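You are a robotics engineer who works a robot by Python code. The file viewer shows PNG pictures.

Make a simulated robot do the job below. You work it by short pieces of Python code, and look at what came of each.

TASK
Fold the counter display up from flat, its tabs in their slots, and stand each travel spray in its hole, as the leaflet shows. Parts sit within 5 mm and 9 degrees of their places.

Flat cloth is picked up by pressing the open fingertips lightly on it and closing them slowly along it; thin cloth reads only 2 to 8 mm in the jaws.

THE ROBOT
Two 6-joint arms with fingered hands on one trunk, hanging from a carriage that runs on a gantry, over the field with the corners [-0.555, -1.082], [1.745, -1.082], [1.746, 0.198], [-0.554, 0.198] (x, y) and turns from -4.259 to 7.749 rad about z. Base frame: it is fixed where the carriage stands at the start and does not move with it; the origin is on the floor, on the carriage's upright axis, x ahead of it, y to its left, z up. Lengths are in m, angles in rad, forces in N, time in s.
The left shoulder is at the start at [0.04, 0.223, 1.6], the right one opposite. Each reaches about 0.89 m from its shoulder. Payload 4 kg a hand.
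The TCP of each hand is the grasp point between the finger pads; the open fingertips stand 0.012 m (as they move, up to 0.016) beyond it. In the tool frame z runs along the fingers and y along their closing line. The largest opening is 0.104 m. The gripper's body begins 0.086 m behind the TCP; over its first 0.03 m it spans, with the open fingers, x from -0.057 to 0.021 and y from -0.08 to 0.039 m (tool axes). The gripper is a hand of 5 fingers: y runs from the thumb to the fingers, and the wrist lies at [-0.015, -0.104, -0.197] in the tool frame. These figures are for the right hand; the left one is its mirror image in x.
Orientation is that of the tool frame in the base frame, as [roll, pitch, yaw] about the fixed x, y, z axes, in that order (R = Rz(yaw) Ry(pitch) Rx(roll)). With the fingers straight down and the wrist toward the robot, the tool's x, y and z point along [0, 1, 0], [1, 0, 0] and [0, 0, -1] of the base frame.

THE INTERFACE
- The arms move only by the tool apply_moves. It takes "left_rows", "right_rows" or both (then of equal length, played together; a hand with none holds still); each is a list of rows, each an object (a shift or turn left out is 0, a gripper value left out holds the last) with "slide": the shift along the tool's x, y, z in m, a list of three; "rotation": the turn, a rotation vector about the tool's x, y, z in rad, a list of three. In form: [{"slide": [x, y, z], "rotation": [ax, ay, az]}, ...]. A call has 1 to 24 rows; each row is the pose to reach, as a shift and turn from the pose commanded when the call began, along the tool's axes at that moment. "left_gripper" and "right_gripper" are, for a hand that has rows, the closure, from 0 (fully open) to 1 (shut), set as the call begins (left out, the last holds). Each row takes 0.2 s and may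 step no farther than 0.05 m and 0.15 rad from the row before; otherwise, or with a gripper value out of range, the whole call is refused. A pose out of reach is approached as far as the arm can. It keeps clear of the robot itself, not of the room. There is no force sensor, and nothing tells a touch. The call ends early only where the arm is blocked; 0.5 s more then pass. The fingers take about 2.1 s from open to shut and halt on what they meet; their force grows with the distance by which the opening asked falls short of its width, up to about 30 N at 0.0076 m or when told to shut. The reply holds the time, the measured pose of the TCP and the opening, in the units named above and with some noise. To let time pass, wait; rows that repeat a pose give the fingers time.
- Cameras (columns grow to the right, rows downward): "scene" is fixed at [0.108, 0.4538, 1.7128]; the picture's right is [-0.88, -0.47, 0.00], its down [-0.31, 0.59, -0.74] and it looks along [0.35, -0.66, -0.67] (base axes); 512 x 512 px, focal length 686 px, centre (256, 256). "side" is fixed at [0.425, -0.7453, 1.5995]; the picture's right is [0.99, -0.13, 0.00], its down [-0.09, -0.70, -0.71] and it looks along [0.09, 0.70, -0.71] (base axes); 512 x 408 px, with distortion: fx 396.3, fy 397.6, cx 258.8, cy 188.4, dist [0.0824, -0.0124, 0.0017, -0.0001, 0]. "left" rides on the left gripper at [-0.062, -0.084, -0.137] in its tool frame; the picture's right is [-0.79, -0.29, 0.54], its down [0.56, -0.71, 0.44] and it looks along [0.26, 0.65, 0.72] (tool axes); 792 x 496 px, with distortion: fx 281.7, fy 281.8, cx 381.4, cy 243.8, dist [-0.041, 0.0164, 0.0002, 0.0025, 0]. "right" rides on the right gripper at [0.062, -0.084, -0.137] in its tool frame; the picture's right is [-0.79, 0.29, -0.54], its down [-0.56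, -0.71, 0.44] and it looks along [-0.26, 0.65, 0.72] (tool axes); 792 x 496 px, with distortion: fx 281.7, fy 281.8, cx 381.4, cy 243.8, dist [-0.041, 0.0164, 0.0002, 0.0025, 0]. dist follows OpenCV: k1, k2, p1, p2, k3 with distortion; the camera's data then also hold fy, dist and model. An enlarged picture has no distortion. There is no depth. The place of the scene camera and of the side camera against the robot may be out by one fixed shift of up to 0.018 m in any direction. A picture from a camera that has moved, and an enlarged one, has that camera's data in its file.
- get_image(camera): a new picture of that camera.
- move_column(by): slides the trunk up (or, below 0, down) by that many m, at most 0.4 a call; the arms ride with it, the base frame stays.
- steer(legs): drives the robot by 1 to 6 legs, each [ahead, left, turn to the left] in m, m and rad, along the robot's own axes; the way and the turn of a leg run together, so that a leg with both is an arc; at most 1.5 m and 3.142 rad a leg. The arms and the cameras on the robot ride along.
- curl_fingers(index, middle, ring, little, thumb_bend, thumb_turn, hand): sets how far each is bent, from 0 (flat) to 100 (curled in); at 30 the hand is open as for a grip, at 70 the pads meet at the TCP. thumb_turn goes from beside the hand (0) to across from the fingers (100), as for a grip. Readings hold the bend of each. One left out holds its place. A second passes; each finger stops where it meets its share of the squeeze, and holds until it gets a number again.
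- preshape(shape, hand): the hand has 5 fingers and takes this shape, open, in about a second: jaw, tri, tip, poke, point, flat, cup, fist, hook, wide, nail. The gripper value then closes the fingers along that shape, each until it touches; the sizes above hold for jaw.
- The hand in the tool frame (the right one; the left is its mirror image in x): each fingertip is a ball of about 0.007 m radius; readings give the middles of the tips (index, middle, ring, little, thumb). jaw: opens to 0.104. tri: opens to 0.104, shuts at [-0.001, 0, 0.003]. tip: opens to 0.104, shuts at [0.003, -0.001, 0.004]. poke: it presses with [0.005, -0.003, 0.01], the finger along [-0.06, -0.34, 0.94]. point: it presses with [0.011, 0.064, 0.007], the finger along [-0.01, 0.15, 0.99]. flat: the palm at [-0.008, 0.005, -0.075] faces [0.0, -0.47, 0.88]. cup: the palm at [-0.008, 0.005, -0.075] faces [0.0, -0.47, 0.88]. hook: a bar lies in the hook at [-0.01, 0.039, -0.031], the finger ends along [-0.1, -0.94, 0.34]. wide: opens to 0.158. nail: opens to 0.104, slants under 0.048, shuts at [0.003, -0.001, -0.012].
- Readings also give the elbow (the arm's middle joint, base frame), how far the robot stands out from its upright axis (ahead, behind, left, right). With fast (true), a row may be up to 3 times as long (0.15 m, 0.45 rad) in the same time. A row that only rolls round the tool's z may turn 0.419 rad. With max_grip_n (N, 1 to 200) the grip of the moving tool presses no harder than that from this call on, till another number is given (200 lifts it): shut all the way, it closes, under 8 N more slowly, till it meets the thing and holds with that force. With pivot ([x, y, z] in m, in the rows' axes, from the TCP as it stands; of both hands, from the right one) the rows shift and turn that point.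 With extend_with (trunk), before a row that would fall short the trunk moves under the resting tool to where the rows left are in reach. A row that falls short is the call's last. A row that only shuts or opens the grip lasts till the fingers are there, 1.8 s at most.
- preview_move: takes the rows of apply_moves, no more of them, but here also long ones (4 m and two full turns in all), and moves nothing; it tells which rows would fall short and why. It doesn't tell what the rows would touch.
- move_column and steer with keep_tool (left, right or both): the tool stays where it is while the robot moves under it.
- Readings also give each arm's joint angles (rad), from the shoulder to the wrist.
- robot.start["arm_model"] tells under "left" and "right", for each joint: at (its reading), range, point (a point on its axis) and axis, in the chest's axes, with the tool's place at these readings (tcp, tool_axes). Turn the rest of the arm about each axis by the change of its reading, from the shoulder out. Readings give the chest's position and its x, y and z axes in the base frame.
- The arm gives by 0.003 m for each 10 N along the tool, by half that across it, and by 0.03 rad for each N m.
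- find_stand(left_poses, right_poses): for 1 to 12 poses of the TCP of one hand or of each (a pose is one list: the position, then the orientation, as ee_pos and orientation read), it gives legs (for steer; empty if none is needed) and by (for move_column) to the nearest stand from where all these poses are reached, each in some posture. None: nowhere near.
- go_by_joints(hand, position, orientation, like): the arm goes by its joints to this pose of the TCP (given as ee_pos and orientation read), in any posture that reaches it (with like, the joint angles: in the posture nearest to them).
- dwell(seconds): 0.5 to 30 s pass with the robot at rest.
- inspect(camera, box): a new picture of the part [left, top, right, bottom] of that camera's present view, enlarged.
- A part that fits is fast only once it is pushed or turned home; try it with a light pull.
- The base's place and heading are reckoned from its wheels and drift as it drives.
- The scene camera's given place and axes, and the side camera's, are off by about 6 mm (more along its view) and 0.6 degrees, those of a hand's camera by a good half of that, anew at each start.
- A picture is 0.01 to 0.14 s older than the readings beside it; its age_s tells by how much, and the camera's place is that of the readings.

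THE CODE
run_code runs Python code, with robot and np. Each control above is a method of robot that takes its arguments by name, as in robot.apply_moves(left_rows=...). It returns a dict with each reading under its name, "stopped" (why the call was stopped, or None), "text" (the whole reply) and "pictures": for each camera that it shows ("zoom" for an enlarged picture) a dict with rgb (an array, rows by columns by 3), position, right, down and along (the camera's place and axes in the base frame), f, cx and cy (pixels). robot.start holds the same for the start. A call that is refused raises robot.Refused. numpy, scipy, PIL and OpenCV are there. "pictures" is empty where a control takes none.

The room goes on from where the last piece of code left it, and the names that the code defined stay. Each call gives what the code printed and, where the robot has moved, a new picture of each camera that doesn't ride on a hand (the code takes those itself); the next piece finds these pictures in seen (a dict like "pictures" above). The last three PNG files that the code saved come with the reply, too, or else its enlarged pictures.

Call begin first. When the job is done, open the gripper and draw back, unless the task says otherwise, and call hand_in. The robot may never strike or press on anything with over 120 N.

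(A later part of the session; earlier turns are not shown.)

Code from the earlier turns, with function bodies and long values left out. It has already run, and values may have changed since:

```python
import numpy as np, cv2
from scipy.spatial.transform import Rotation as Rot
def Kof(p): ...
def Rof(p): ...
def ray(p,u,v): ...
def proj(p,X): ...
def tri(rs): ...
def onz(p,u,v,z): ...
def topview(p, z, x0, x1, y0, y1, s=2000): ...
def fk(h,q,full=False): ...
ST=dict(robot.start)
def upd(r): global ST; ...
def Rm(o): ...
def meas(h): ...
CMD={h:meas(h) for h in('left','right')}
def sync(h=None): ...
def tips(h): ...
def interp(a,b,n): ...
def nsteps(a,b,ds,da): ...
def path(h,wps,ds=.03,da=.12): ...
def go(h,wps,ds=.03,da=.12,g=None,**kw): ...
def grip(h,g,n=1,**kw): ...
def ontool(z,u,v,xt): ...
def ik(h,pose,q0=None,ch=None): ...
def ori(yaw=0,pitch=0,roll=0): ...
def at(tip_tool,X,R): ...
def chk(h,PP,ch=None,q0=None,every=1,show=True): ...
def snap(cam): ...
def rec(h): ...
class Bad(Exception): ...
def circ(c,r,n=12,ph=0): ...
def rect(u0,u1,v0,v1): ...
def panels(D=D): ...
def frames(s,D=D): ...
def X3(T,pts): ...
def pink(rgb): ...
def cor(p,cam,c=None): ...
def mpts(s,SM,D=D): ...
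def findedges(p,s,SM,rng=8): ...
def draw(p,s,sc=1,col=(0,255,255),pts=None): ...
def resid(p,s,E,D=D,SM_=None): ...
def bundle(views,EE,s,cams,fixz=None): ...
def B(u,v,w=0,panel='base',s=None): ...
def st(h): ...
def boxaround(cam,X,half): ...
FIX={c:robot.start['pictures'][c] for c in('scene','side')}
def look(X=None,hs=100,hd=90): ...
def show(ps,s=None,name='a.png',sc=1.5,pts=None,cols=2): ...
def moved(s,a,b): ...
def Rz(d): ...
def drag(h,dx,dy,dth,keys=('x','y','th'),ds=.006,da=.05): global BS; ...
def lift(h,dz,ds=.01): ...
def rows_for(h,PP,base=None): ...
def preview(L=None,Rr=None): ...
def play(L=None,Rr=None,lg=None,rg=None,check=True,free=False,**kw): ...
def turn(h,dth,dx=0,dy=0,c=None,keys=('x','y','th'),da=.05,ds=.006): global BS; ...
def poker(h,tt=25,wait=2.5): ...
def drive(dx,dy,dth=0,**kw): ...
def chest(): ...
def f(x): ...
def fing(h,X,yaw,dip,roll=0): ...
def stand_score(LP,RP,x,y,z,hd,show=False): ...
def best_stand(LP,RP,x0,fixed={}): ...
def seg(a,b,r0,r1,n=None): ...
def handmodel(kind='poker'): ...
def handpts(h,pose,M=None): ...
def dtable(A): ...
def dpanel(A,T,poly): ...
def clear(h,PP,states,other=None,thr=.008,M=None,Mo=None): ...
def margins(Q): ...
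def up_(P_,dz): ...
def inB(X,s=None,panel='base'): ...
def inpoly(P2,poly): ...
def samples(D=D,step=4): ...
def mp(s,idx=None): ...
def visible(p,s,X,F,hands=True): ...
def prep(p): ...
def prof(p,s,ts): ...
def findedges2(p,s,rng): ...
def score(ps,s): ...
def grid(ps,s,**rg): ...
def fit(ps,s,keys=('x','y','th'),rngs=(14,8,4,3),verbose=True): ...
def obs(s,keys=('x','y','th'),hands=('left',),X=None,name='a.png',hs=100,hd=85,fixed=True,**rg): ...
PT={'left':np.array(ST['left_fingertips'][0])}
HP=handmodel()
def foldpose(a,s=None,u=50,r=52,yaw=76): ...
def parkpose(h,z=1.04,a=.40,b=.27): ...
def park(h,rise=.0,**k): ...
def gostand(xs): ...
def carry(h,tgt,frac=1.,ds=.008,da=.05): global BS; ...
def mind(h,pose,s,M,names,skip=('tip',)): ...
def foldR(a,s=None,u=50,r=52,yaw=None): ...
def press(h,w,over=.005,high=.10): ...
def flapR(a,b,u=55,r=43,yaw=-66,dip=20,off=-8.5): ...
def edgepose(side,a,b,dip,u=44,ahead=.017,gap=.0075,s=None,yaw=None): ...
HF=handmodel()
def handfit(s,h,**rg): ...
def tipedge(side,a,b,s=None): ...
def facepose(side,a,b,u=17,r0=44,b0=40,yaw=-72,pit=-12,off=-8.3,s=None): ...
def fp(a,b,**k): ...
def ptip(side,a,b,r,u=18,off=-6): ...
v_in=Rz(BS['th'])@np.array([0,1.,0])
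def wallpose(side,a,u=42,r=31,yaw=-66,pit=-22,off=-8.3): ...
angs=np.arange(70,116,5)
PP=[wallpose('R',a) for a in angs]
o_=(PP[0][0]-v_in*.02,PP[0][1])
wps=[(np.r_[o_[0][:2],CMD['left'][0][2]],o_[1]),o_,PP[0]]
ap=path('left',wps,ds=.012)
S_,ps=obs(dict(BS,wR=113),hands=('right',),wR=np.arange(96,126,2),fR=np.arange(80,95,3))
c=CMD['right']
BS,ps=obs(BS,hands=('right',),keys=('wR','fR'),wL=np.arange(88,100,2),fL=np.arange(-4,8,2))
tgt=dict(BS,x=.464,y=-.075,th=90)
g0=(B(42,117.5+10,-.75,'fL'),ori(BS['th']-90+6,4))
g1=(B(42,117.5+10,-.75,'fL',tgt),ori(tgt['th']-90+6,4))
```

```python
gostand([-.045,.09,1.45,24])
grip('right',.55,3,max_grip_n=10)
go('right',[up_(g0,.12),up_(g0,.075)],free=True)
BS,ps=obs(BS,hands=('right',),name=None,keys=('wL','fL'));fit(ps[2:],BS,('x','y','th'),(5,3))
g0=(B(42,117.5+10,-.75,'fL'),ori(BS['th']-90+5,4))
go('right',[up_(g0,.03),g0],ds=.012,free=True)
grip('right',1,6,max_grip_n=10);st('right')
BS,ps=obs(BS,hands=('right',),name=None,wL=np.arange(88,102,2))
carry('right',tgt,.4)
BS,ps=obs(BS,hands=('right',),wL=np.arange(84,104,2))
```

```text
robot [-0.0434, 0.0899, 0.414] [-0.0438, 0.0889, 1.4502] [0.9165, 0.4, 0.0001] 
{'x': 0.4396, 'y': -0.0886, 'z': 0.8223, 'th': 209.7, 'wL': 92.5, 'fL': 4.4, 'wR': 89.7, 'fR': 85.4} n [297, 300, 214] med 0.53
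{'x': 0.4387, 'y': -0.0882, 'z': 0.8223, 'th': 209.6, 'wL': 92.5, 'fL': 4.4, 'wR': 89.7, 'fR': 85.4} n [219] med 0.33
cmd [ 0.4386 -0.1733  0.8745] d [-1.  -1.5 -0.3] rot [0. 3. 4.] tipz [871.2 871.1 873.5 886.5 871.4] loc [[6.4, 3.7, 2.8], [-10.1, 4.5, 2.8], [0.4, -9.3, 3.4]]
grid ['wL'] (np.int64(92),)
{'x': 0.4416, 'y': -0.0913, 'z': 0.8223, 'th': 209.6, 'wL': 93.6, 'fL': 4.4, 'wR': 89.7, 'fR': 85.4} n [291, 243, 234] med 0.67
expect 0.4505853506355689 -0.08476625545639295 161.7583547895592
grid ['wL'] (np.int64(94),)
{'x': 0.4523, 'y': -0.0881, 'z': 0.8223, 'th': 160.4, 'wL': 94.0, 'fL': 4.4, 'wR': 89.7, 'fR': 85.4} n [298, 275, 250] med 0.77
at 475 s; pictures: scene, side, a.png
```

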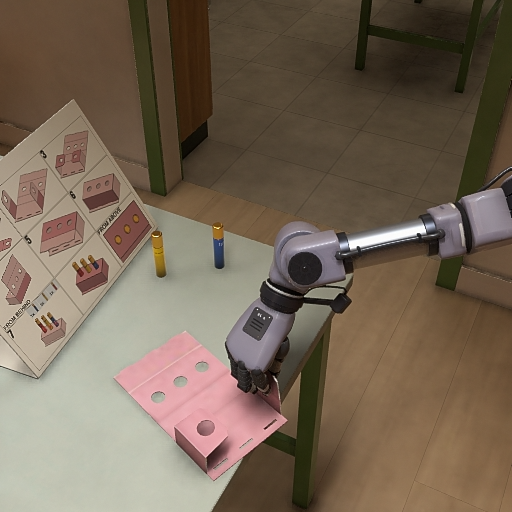

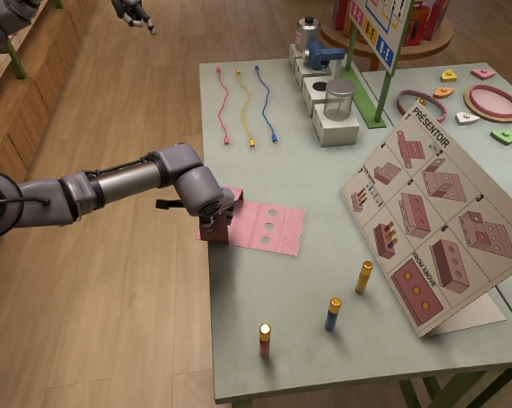

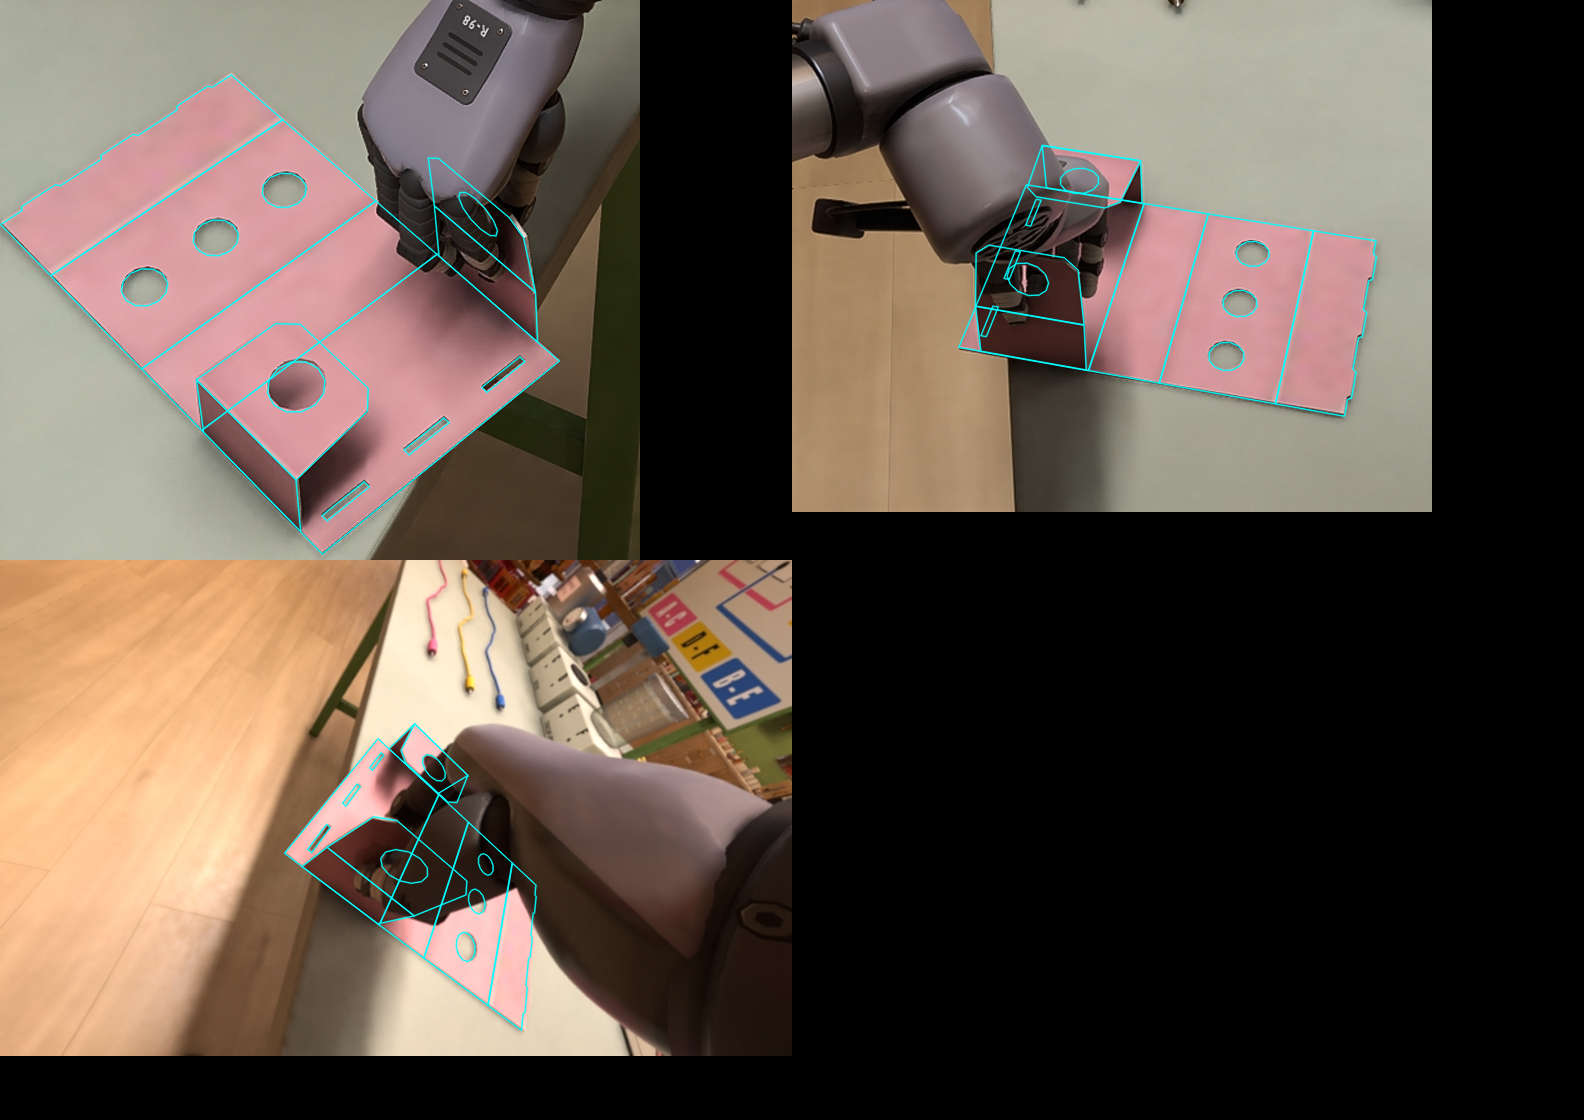

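```python
carry('right',tgt,.6)
BS,ps=obs(BS,hands=('right',),name=None,wL=np.arange(84,104,2))
carry('right',tgt,1.)
grip('right',.55,4);lift('right',.085,ds=.015)
go('right',[(CMD['right'][0]+[-.02,-.1,.07],ori(35,0))],free=True);park('right',z=1.08,a=.36)
BS,ps=obs(BS,hands=('right',),keys=('wR','fR'),wL=np.arange(88,100,2),fL=np.arange(-4,8,2))
upd(robot.preshape(shape='point',hand='right'));upd(robot.preshape(shape='flat',hand='left'))
```

```text
expect 0.4593198586168863 -0.08022161800078383 118.15679601219267
grid ['wL'] (np.int64(92),)
{'x': 0.4592, 'y': -0.0794, 'z': 0.8223, 'th': 118.8, 'wL': 93.2, 'fL': 4.4, 'wR': 89.7, 'fR': 85.4} n [288, 322, 244] med 0.62
expect 0.46399999999999997 -0.075 90.0
right hand would fall short: row 5 (row 5: the arm can't take that pose from this posture; short by 0.01 m and 0.035 rad; the last pose is in reach with the trunk moved by 0.05 m; with extend_with the robot looks for a place from which the rows are in reach)
right fingertips at the last pose, as now bent (base frame): [[0.396, -0.107, 1.025], [0.406, -0.122, 1.026], [0.418, -0.137, 1.03], [0.43, -0.154, 1.042], [0.351, -0.148, 1.026]]
Traceback (most recent call last):
  File "code80", line 6, in <module>
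    go('right',[(CMD['right'][0]+[-.02,-.1,.07],ori(35,0))],free=True);park('right',z=1.08,a=.36)
    ~~^^^^^^^^^^^^^^^^^^^^^^^^^^^^^^^^^^^^^^^^^^^^^^^^^^^^^^^^^^^^^^^^
  File "code8", line 45, in go
    return play(L=PP,lg=g,**kw) if h=='left' else play(Rr=PP,rg=g,**kw)
                                                  ~~~~^^^^^^^^^^^^^^^^^
  File "code22", line 6, in play
    if not t.startswith('every row is in reach'): print(t[:600]);raise Bad('preview')
                                                                 ^^^^^^^^^^^^^^^^^^^^
Bad: preview
at 485 s; pictures: scene, side, 754_zoom.png, 755_zoom.png
```

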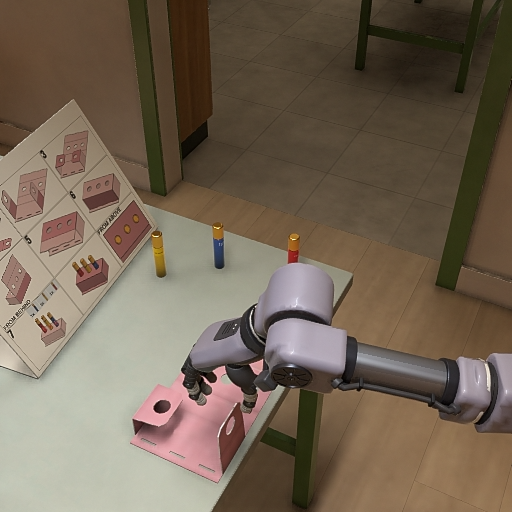

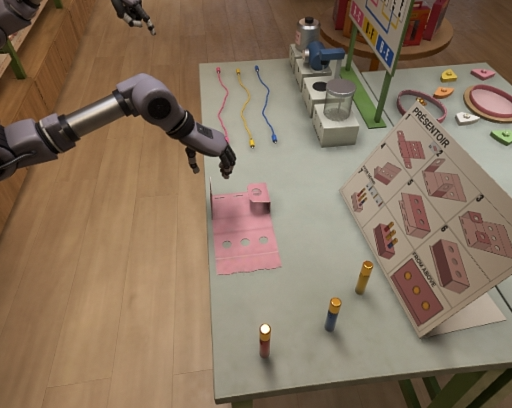

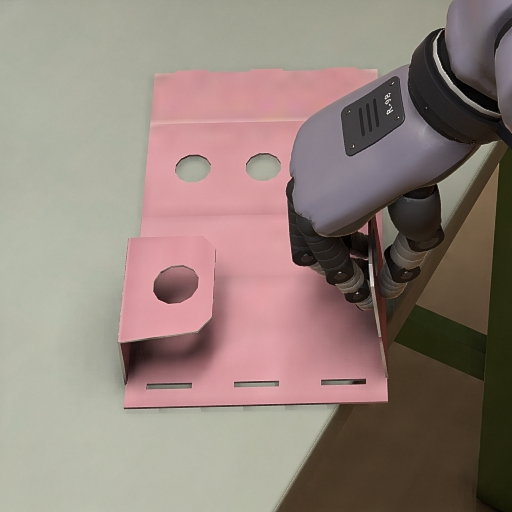

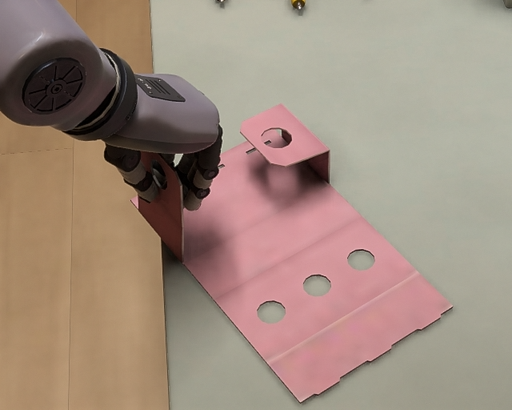

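```python
go('right',[(np.array([.42,-.04,1.04]),ori(25,0)),parkpose('right',z=1.06,a=.42)],free=True)
BS,ps=obs(BS,hands=('right',),keys=('wR','fR'),wL=np.arange(88,100,2),fL=np.arange(-4,8,2))
def edgepose(h,side,a,b,dip,yaw,u=44,ahead=.017,gap=.0075,s=None):
    s=dict(BS if s is None else s);s['w'+side]=a;s['f'+side]=b;sg=1 if side=='L' else -1
    C=B(u,sg*170,-.75,'f'+side,s);Rf=Rot.from_euler('ZY',[yaw,dip],degrees=True).as_matrix()
    return fing(h,C+Rf@np.array([ahead,0,gap]),yaw,dip)
sO=dict(BS,wL=100,fL=100);res=[]
for u in(10,18):
  for v in(-8,0,8):
    for yaw in(70,80,90):
      for pit in(-14,-5):
        w=at(PT['right'],B(u,v,7),ori(yaw,pit));res.append((round(float(mind('right',w,sO,HP,['wL','fL','wR','fR'],()))*1000,1),u,v,yaw,pit))
res.sort(reverse=True);print(res[:12])
hold=at(PT['right'],B(12,-2,7),ori(82,-12))
LP=[edgepose('left','L',94,3,5,-14,u=28),edgepose('left','L',100,50,22,-14,u=28),at(PT['left'],B(55,160,-8,'fL',dict(BS,wL=100,fL=110)),ori(-25,-8))]
xs=best_stand(LP,[up_(hold,.08),hold],[-.1,-.28,1.45,22])
```

```text
grid ['wL', 'fL'] (np.int64(94), np.int64(-2))
{'x': 0.465, 'y': -0.0731, 'z': 0.8223, 'th': 91.2, 'wL': 92.9, 'fL': 0.9, 'wR': 89.5, 'fR': 84.7} n [350, 292, 205] med 0.37
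[(16.0, 10, -8, 90, -14), (15.5, 10, -8, 80, -14), (14.2, 10, -8, 80, -5), (14.0, 18, -8, 80, -14), (13.2, 10, -8, 70, -5), (12.5, 10, -8, 70, -14), (11.7, 10, -8, 90, -5), (11.6, 18, -8, 80, -5), (11.5, 18, -8, 90, -14), (10.3, 10, 0, 90, -14), (9.6, 10, 0, 90, -5), (9.4, 18, 0, 90, -5)]
   left [ 0.26 -0.02  0.    1.05  1.39 -0.76 -1.64] 0.0
   left [ 0.38 -0.14  0.    0.97  0.8  -0.76 -1.23] 0.0
   left [ 0.64 -0.1   0.    0.64  0.7  -0.9  -1.29] 0.0
   right [ 0.43 -0.15  0.    1.12  0.57 -1.01 -1.02] 0.0
   right [ 0.6  -0.11  0.    0.59  0.81 -0.73 -1.33] 0.0
stand [-0.08   -0.3763  1.4384 32.0654] score 0.5642846227100775
at 487 s; pictures: scene, side, a.png
```

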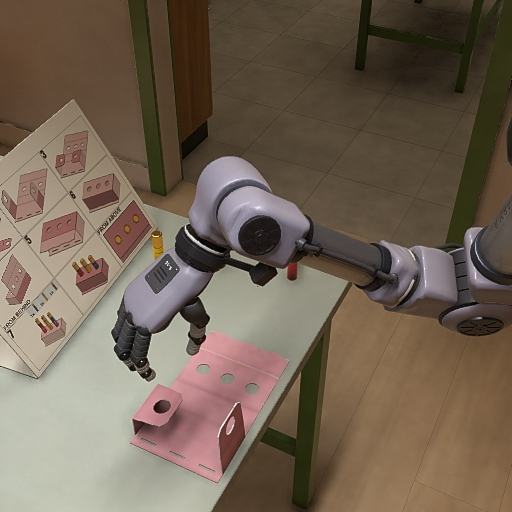

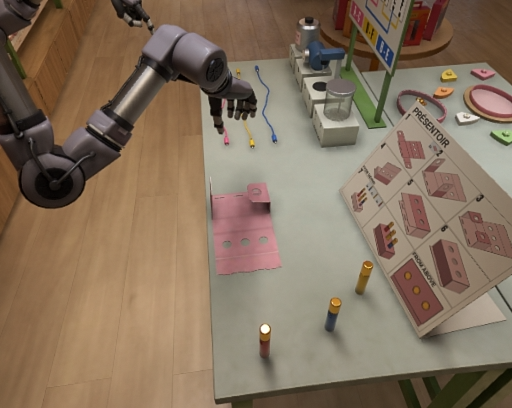

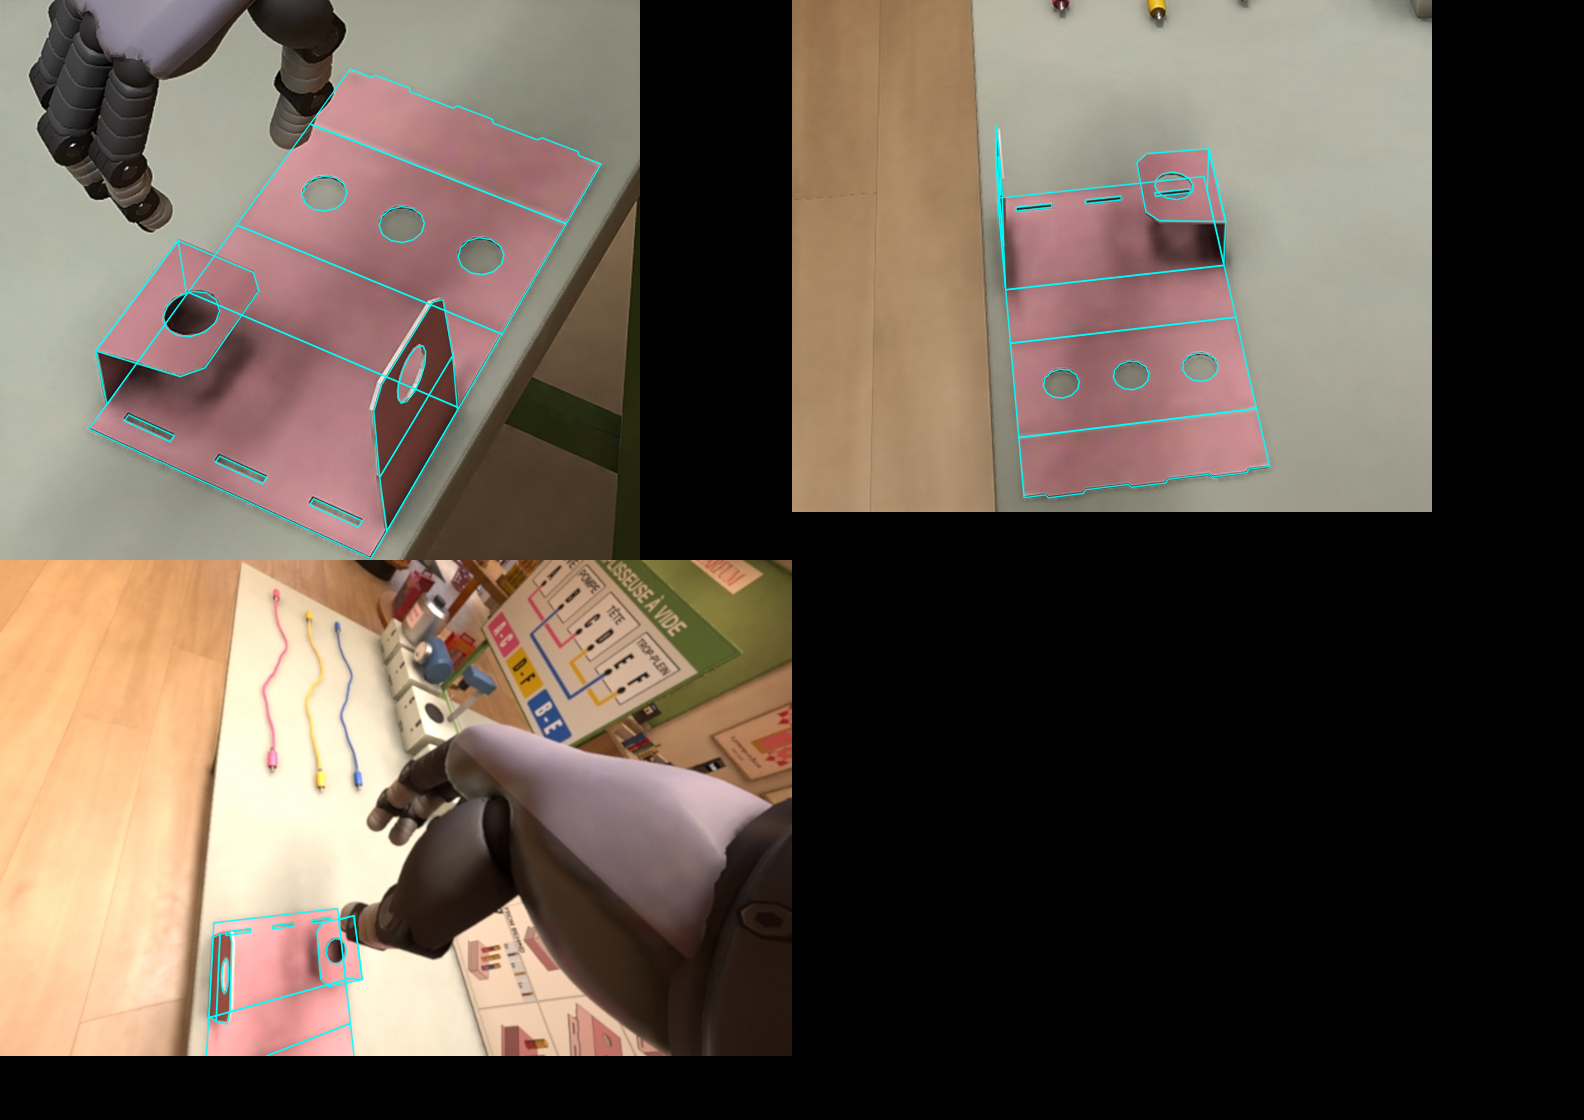

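```python
sc_=cor(FIX['scene'],'scene')
for px in[(455,290),(160,197),(362,70)]: print(onz(sc_,*px,0))
upd(robot.preshape(shape='point',hand='right'));upd(robot.preshape(shape='flat',hand='left'));upd(robot.dwell(seconds=2))
print(ST['left_ee_pos'],ST['right_ee_pos'],ST['right_elbow'])
gostand([-.08,-.376,1.44,32])
BS,ps=obs(BS,hands=('right','left'),keys=('wL','fL'))
for p in ps[2:]: fit([p],BS,('x','y','th'),(6,3))
```

```text
[ 0.2711 -1.4369  0.    ]
[ 1.5083 -1.4142  0.    ]
[ 1.1711 -2.8857  0.    ]
[0.2036, 0.4712, 1.0805] [0.4492, 0.0101, 1.0602] [0.1388, -0.2038, 1.127]
robot [-0.0824, -0.3728, 0.554] [-0.0798, -0.3705, 1.4508] [0.8469, 0.5318, 0.0] 
[-0.079, -0.3715, 1.4426]
{'x': 0.4651, 'y': -0.0732, 'z': 0.8223, 'th': 91.2, 'wL': 92.8, 'fL': 1.2, 'wR': 89.5, 'fR': 84.7} n [351, 213, 216, 372] med 0.39
{'x': 0.464, 'y': -0.074, 'z': 0.8223, 'th': 91.1, 'wL': 92.8, 'fL': 1.2, 'wR': 89.5, 'fR': 84.7} n [216] med 0.58
{'x': 0.4649, 'y': -0.0725, 'z': 0.8223, 'th': 91.3, 'wL': 92.8, 'fL': 1.2, 'wR': 89.5, 'fR': 84.7} n [372] med 0.27
at 496 s; pictures: scene, side, a.png
```

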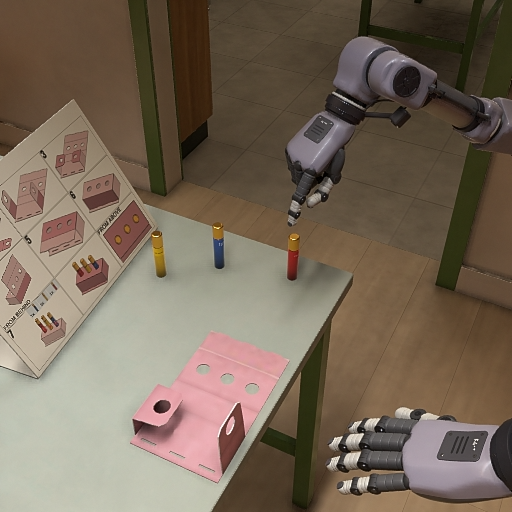

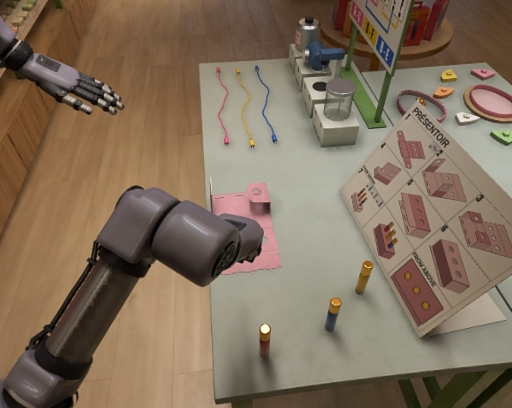

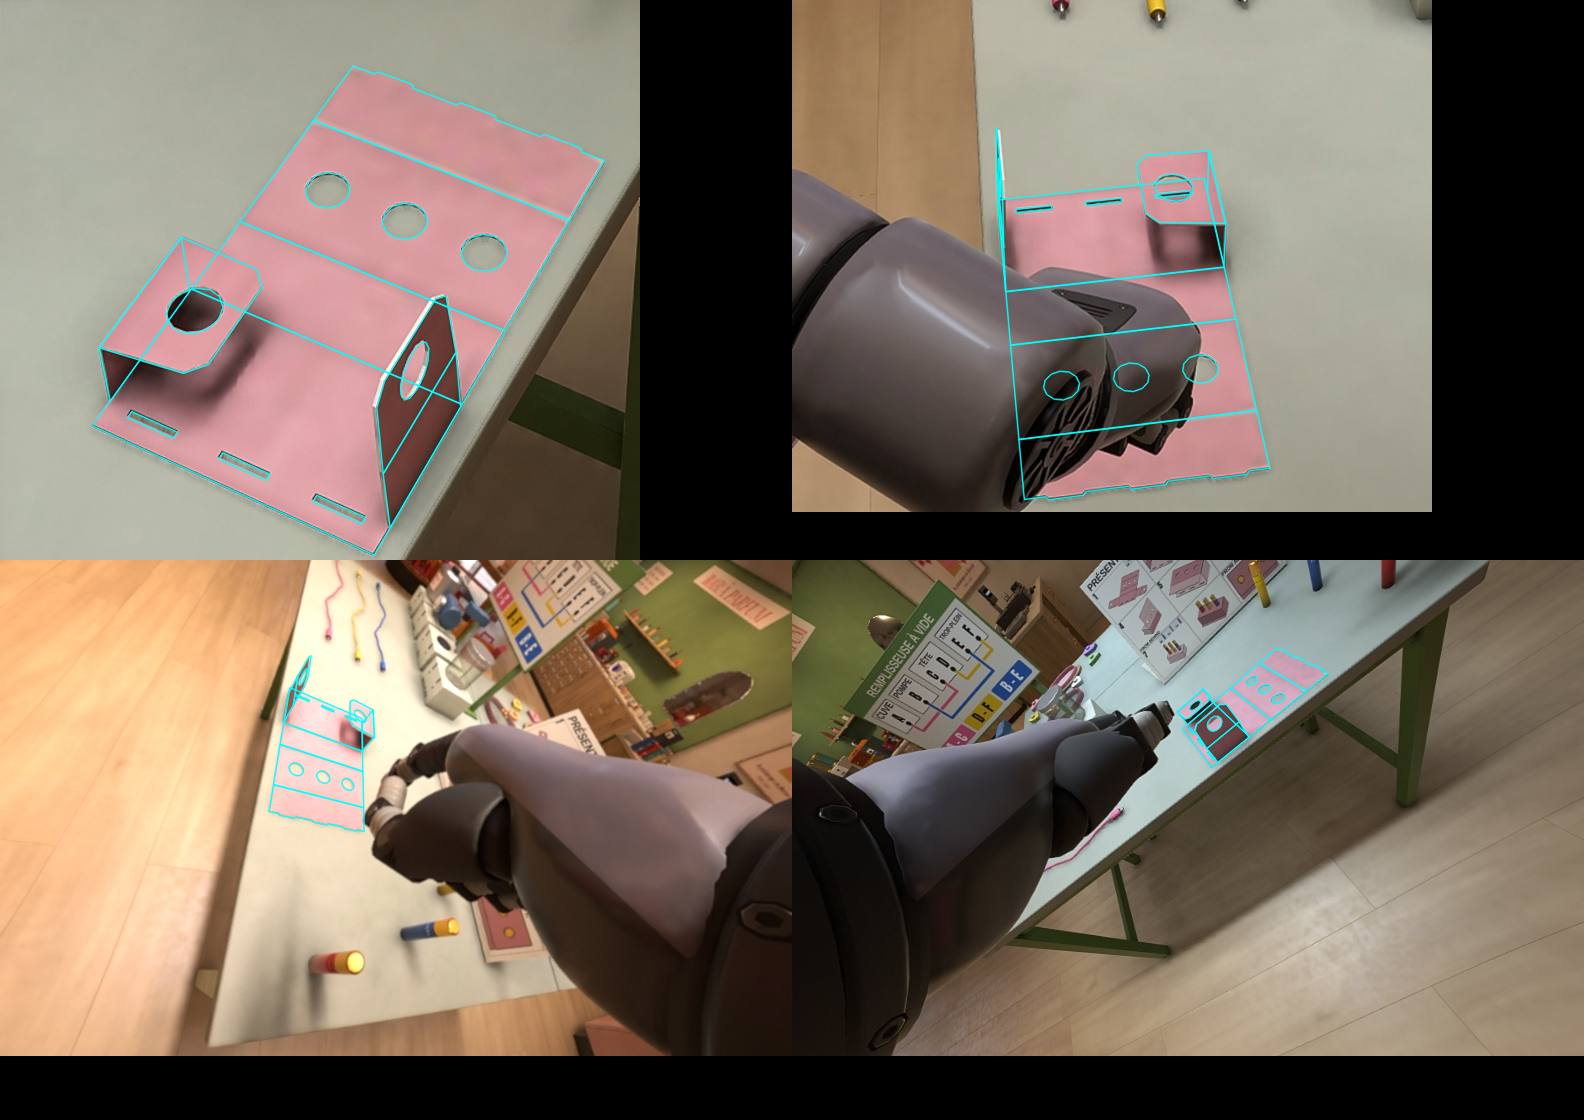

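```python
PT['right']=np.array([.011,.063,-.0005]);PT['left']=np.array([-.011,.063,-.0005])
hold=at(PT['right'],B(12,-7,7),ori(82,-12))
clear('right',path('right',[up_(hold,.12),hold]),BS,CMD['left'],M=HP,Mo=HF)
press('right',hold,.006,high=.12)
E=lambda a,b,dip,gap,ahead=.038: edgepose('left','L',a,b,dip,-12,u=37,ahead=ahead,gap=gap)
K=[(80,0,12,.010),(88,0,13,.009),(93,1,14,.009),(98,2,16,.009),(102,3,17,.008),(106,3,19,.008)]
PP=[E(*k) for k in K];states=[dict(BS,wL=max(93,k[0]),fL=k[1]) for k in K]
clear('left',PP,states,CMD['right'],M=HF,Mo=HP);chk('left',PP)
for P_,s in zip(PP,states): print(inB(P_[0]+P_[1]@np.array([-.04,.057,-.046]),s,'fL'))
go('left',[up_(PP[0],.05)],free=True);go('left',[up_(PP[0],.015)],free=True);go('left',[PP[0]],ds=.005,free=True);st('left')
go('left',PP[1:],ds=.004);st('left')
S_,ps=obs(dict(BS,wL=106,fL=3),hands=('right',),wL=np.arange(90,120,2),fL=np.arange(-20,60,4));print(inB(tips('left')[[0,1,4]],S_,'fL'))
```

```text
right clear: {'tip/table': (0.8, 13), 'tip/base': (-0.5, 13), 'tip/back': (6.7, 13), 'thumb/back': (7.2, 13), 'thumb/top': (7.2, 13)}
cmd [ 0.4741 -0.1235  0.8277] d [-0.1  0.1 -0.1] rot [-3.  0. -2.] tipz [839.9 882.6 886.3 891.2 860.1] loc [[11.3, 62.8, 0.5], [-9.6, -7.3, -57.7], [18.0, 30.8, -26.8]]
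cmd [ 0.4742 -0.1235  0.8097] d [-0.7  2.6  1.5] rot [14.  5.  5.] tipz [826.4 865.8 869.3 874.  844.3] loc [[11.6, 64.8, -0.8], [-9.6, -7.3, -57.7], [18.0, 30.8, -26.8]]
left clear: {'curled/fL': (-0.2, 0), 'tip/fL': (4.4, 0), 'index/fL': (-3.7, 0), 'thumb/fL': (2.0, 5)}
left maxerr 0.0000 maxstep 1.19 qend [ 0.32 -0.14  0.    1.08  0.82 -0.75 -1.21] min|q6| 0.74 q2min -0.14
[[ 13.8693 168.2437 -33.0331]]
[[ 13.9148 169.5296 -20.1066]]
[[ 13.9125 169.8597 -11.824 ]]
[[ 13.9067 168.896  -11.7576]]
[[ 13.9698 167.0395 -11.6574]]
[[ 13.9693 166.4765 -11.4876]]
cmd [ 0.3438 -0.0168  0.8489] d [ 1.4 -0.4 -0.6] rot [ 3. -4. -1.] tipz [916.3 916.9 916.6 916.4 917.3] loc [[-14.4, 96.1, -24.1], [9.9, 105.4, -19.4], [-39.6, 56.1, -47.9]]
cmd [ 0.3801 -0.0139  0.8492] d [-1.7 -0.1  1. ] rot [1. 2. 2.] tipz [908.3 907.5 908.4 911.2 915.5] loc [[-14.4, 96.1, -24.1], [9.9, 105.4, -19.4], [-39.6, 56.1, -47.9]]
grid ['wL', 'fL'] (np.int64(104), np.int64(0))
{'x': 0.4661, 'y': -0.0718, 'z': 0.8223, 'th': 90.9, 'wL': 103.8, 'fL': 0.1, 'wR': 89.5, 'fR': 84.7} n [207, 183, 214] med 0.42
[[ 27.2868 173.7199  40.7931]
 [ 48.6783 176.6013  56.0632]
 [ 12.9124 168.5515  -9.8837]]
at 510 s; pictures: scene, side, a.png
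```

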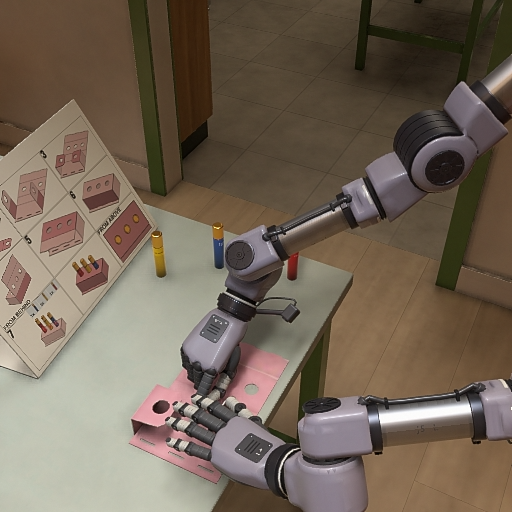

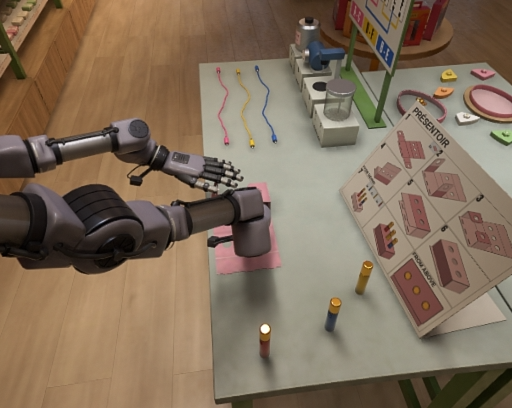

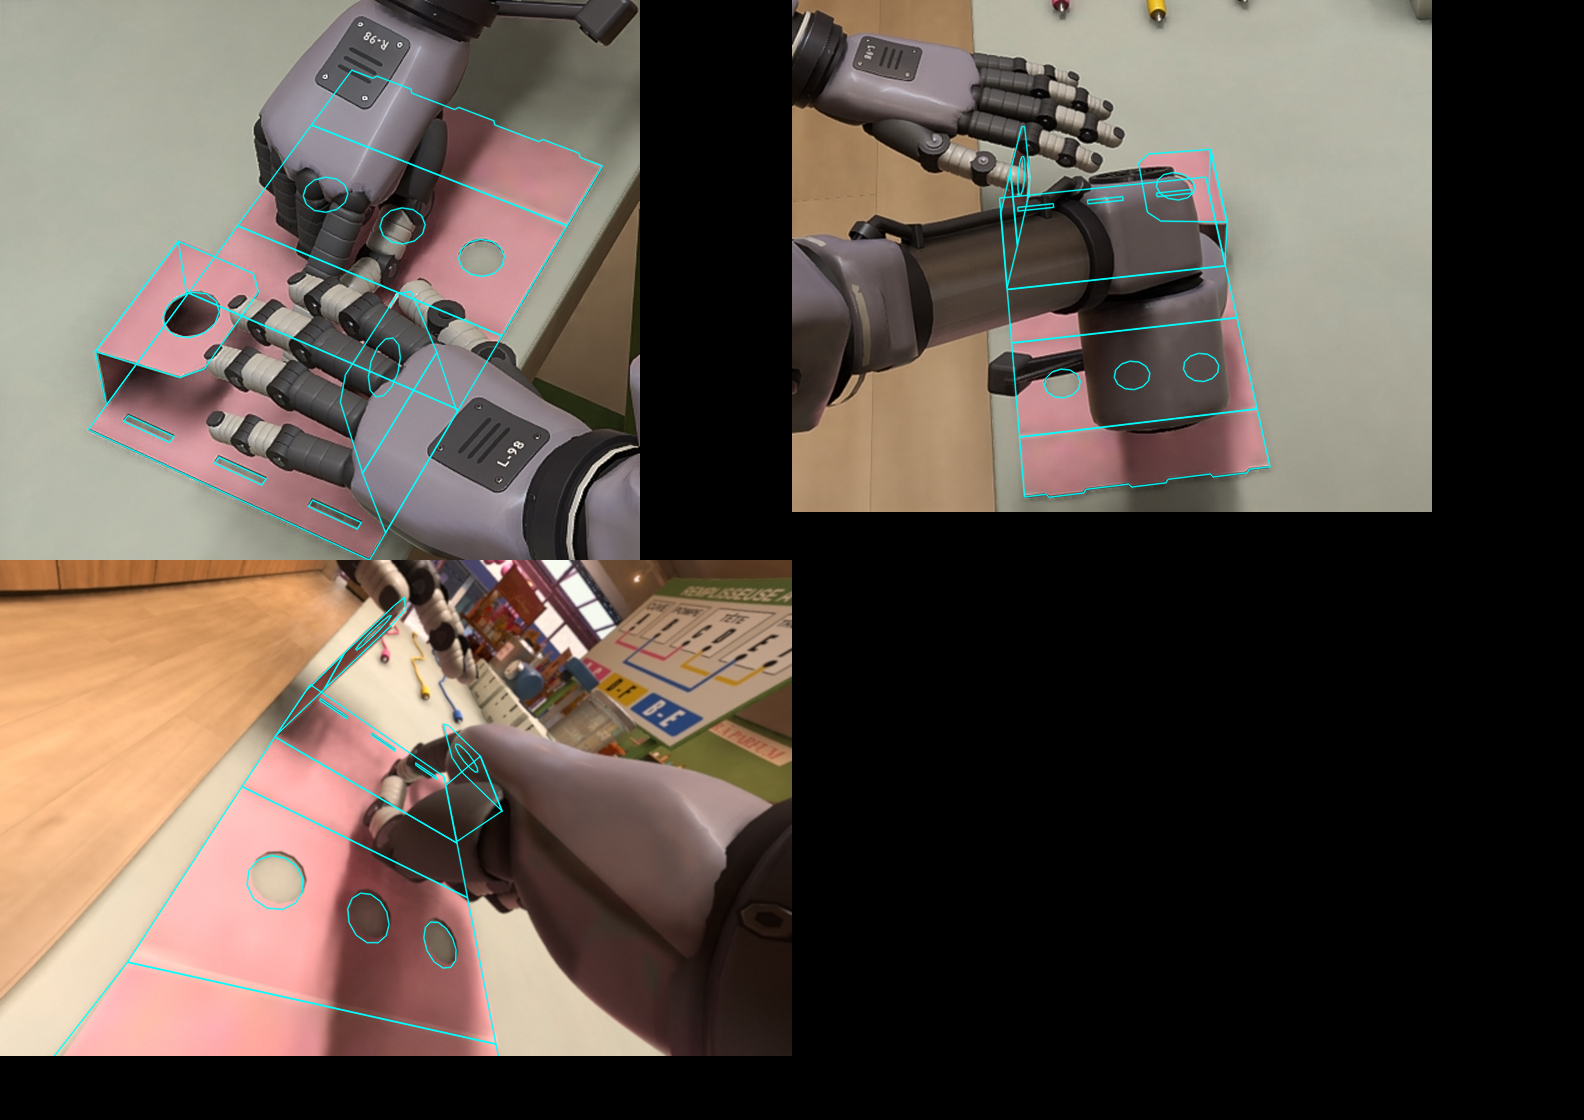

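```python
import inspect as _i
print(BS); print(S_)
st('left'); st('right')
```

```text
{'x': 0.4650887572170716, 'y': -0.0732282938563025, 'z': 0.8223, 'th': 91.17509750498938, 'wL': 92.82837283650755, 'fL': 1.2076961221007299, 'rol': 0, 'pit': 0, 'wR': 89.46259458540129, 'fR': 84.74866859094801}
{'x': 0.46610062466381524, 'y': -0.07179096339290264, 'z': 0.8223, 'th': 90.91477380861133, 'wL': 103.78255594931639, 'fL': 0.1288369584066825, 'rol': 0, 'pit': 0, 'wR': 89.46259458540129, 'fR': 84.74866859094801}
cmd [ 0.3801 -0.0139  0.8492] d [-1.7 -0.1  1. ] rot [1. 2. 2.] tipz [908.3 907.5 908.4 911.2 915.5] loc [[-14.4, 96.1, -24.1], [9.9, 105.4, -19.4], [-39.6, 56.1, -47.9]]
cmd [ 0.4742 -0.1235  0.8097] d [-0.5  3.5  2.4] rot [17.  6.  4.] tipz [826.1 866.6 870.1 874.8 845.3] loc [[11.5, 63.2, 0.2], [-9.6, -7.3, -57.7], [18.0, 30.8, -26.8]]
at 510 s; pictures: none, as the robot has not moved
```

```python
s,ps=obs(S_,keys=('wL','fL'),hands=('left','right'),name='a.png')
```

```text
{'x': 0.466, 'y': -0.0717, 'z': 0.8223, 'th': 90.9, 'wL': 103.8, 'fL': 0.2, 'wR': 89.5, 'fR': 84.7} n [208, 183, 202, 172] med 0.59
at 510 s; pictures: a.png
```

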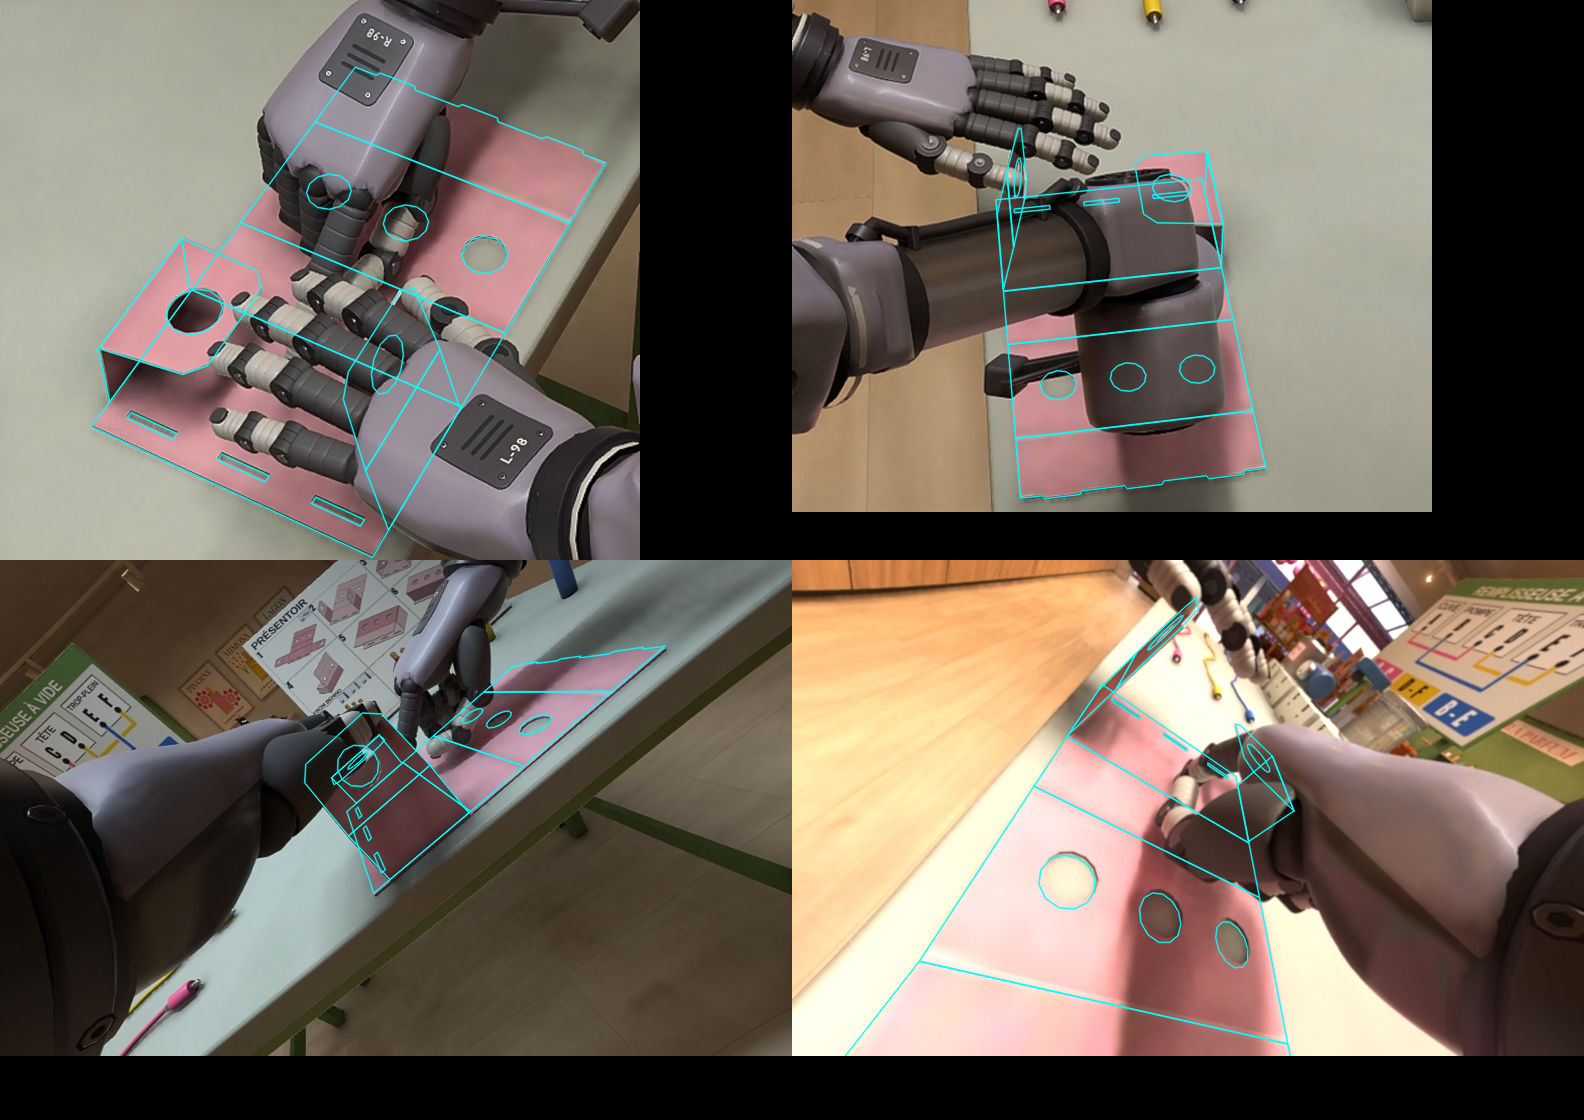

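```python
print(E(106,3,19,.008)[0],CMD['left'][0])
go('left',[E(106,3,19,.006),E(106,3,19,.004)],ds=.002);st('left')
S_,ps=obs(S_,hands=('left','right'),wL=np.arange(60,125,3),fL=np.arange(-30,80,3))
```

```text
[ 0.3801 -0.0139  0.8492] [ 0.3801 -0.0139  0.8492]
cmd [ 0.3788 -0.0137  0.8454] d [-0.8  0.3 -0.4] rot [1. 2. 2.] tipz [904.2 902.3 903.2 906.  910.3] loc [[-15.4, 96.1, -25.2], [9.9, 105.4, -19.4], [-39.6, 56.1, -47.9]]
grid ['wL', 'fL'] (np.int64(102), np.int64(3))
{'x': 0.4661, 'y': -0.0716, 'z': 0.8223, 'th': 90.9, 'wL': 103.4, 'fL': 0.5, 'wR': 89.5, 'fR': 84.7} n [207, 180, 198, 213] med 0.63
at 511 s; pictures: scene, side, a.png
```

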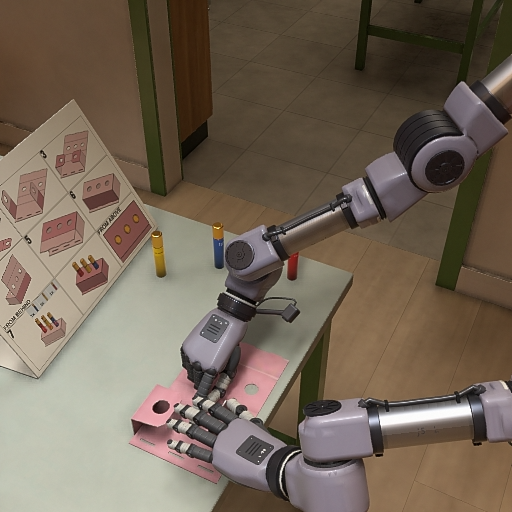

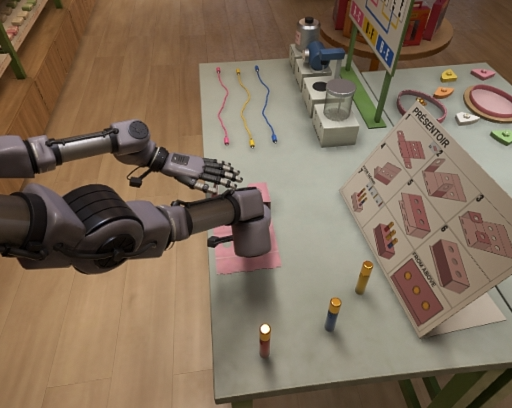

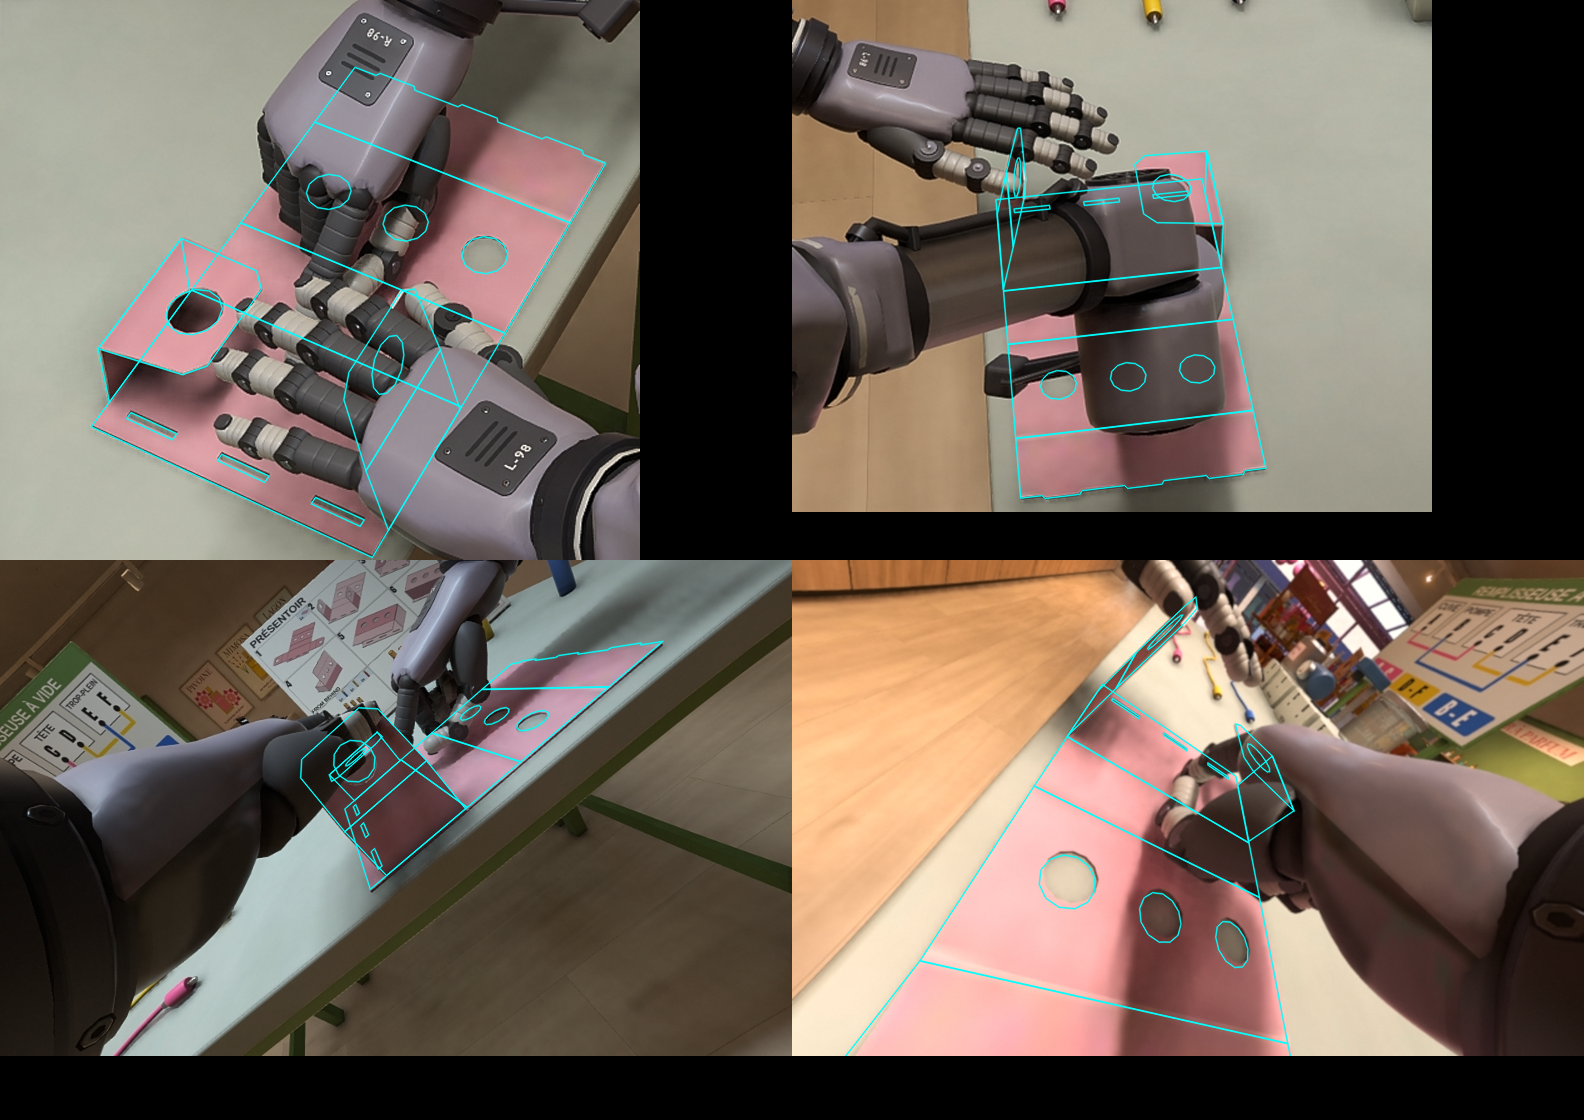

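```python
go('left',[E(106,3,19,.002),E(106,3,19,.0)],ds=.002);st('left')
S_,ps=obs(S_,hands=('left','right'),wL=np.arange(60,125,3),fL=np.arange(-30,80,3))
```

```text
cmd [ 0.3775 -0.0134  0.8416] d [ 1.1 -0.   3.5] rot [-1. -5.  1.] tipz [906.6 903.  903.8 906.4 910.7] loc [[-15.4, 96.9, -26.8], [9.9, 105.4, -19.4], [-39.6, 56.1, -47.9]]
grid ['wL', 'fL'] (np.int64(105), np.int64(-3))
{'x': 0.4659, 'y': -0.0721, 'z': 0.8223, 'th': 91.0, 'wL': 103.4, 'fL': 0.4, 'wR': 89.5, 'fR': 84.7} n [209, 183, 196, 182] med 0.5
at 512 s; pictures: scene, side, a.png
```

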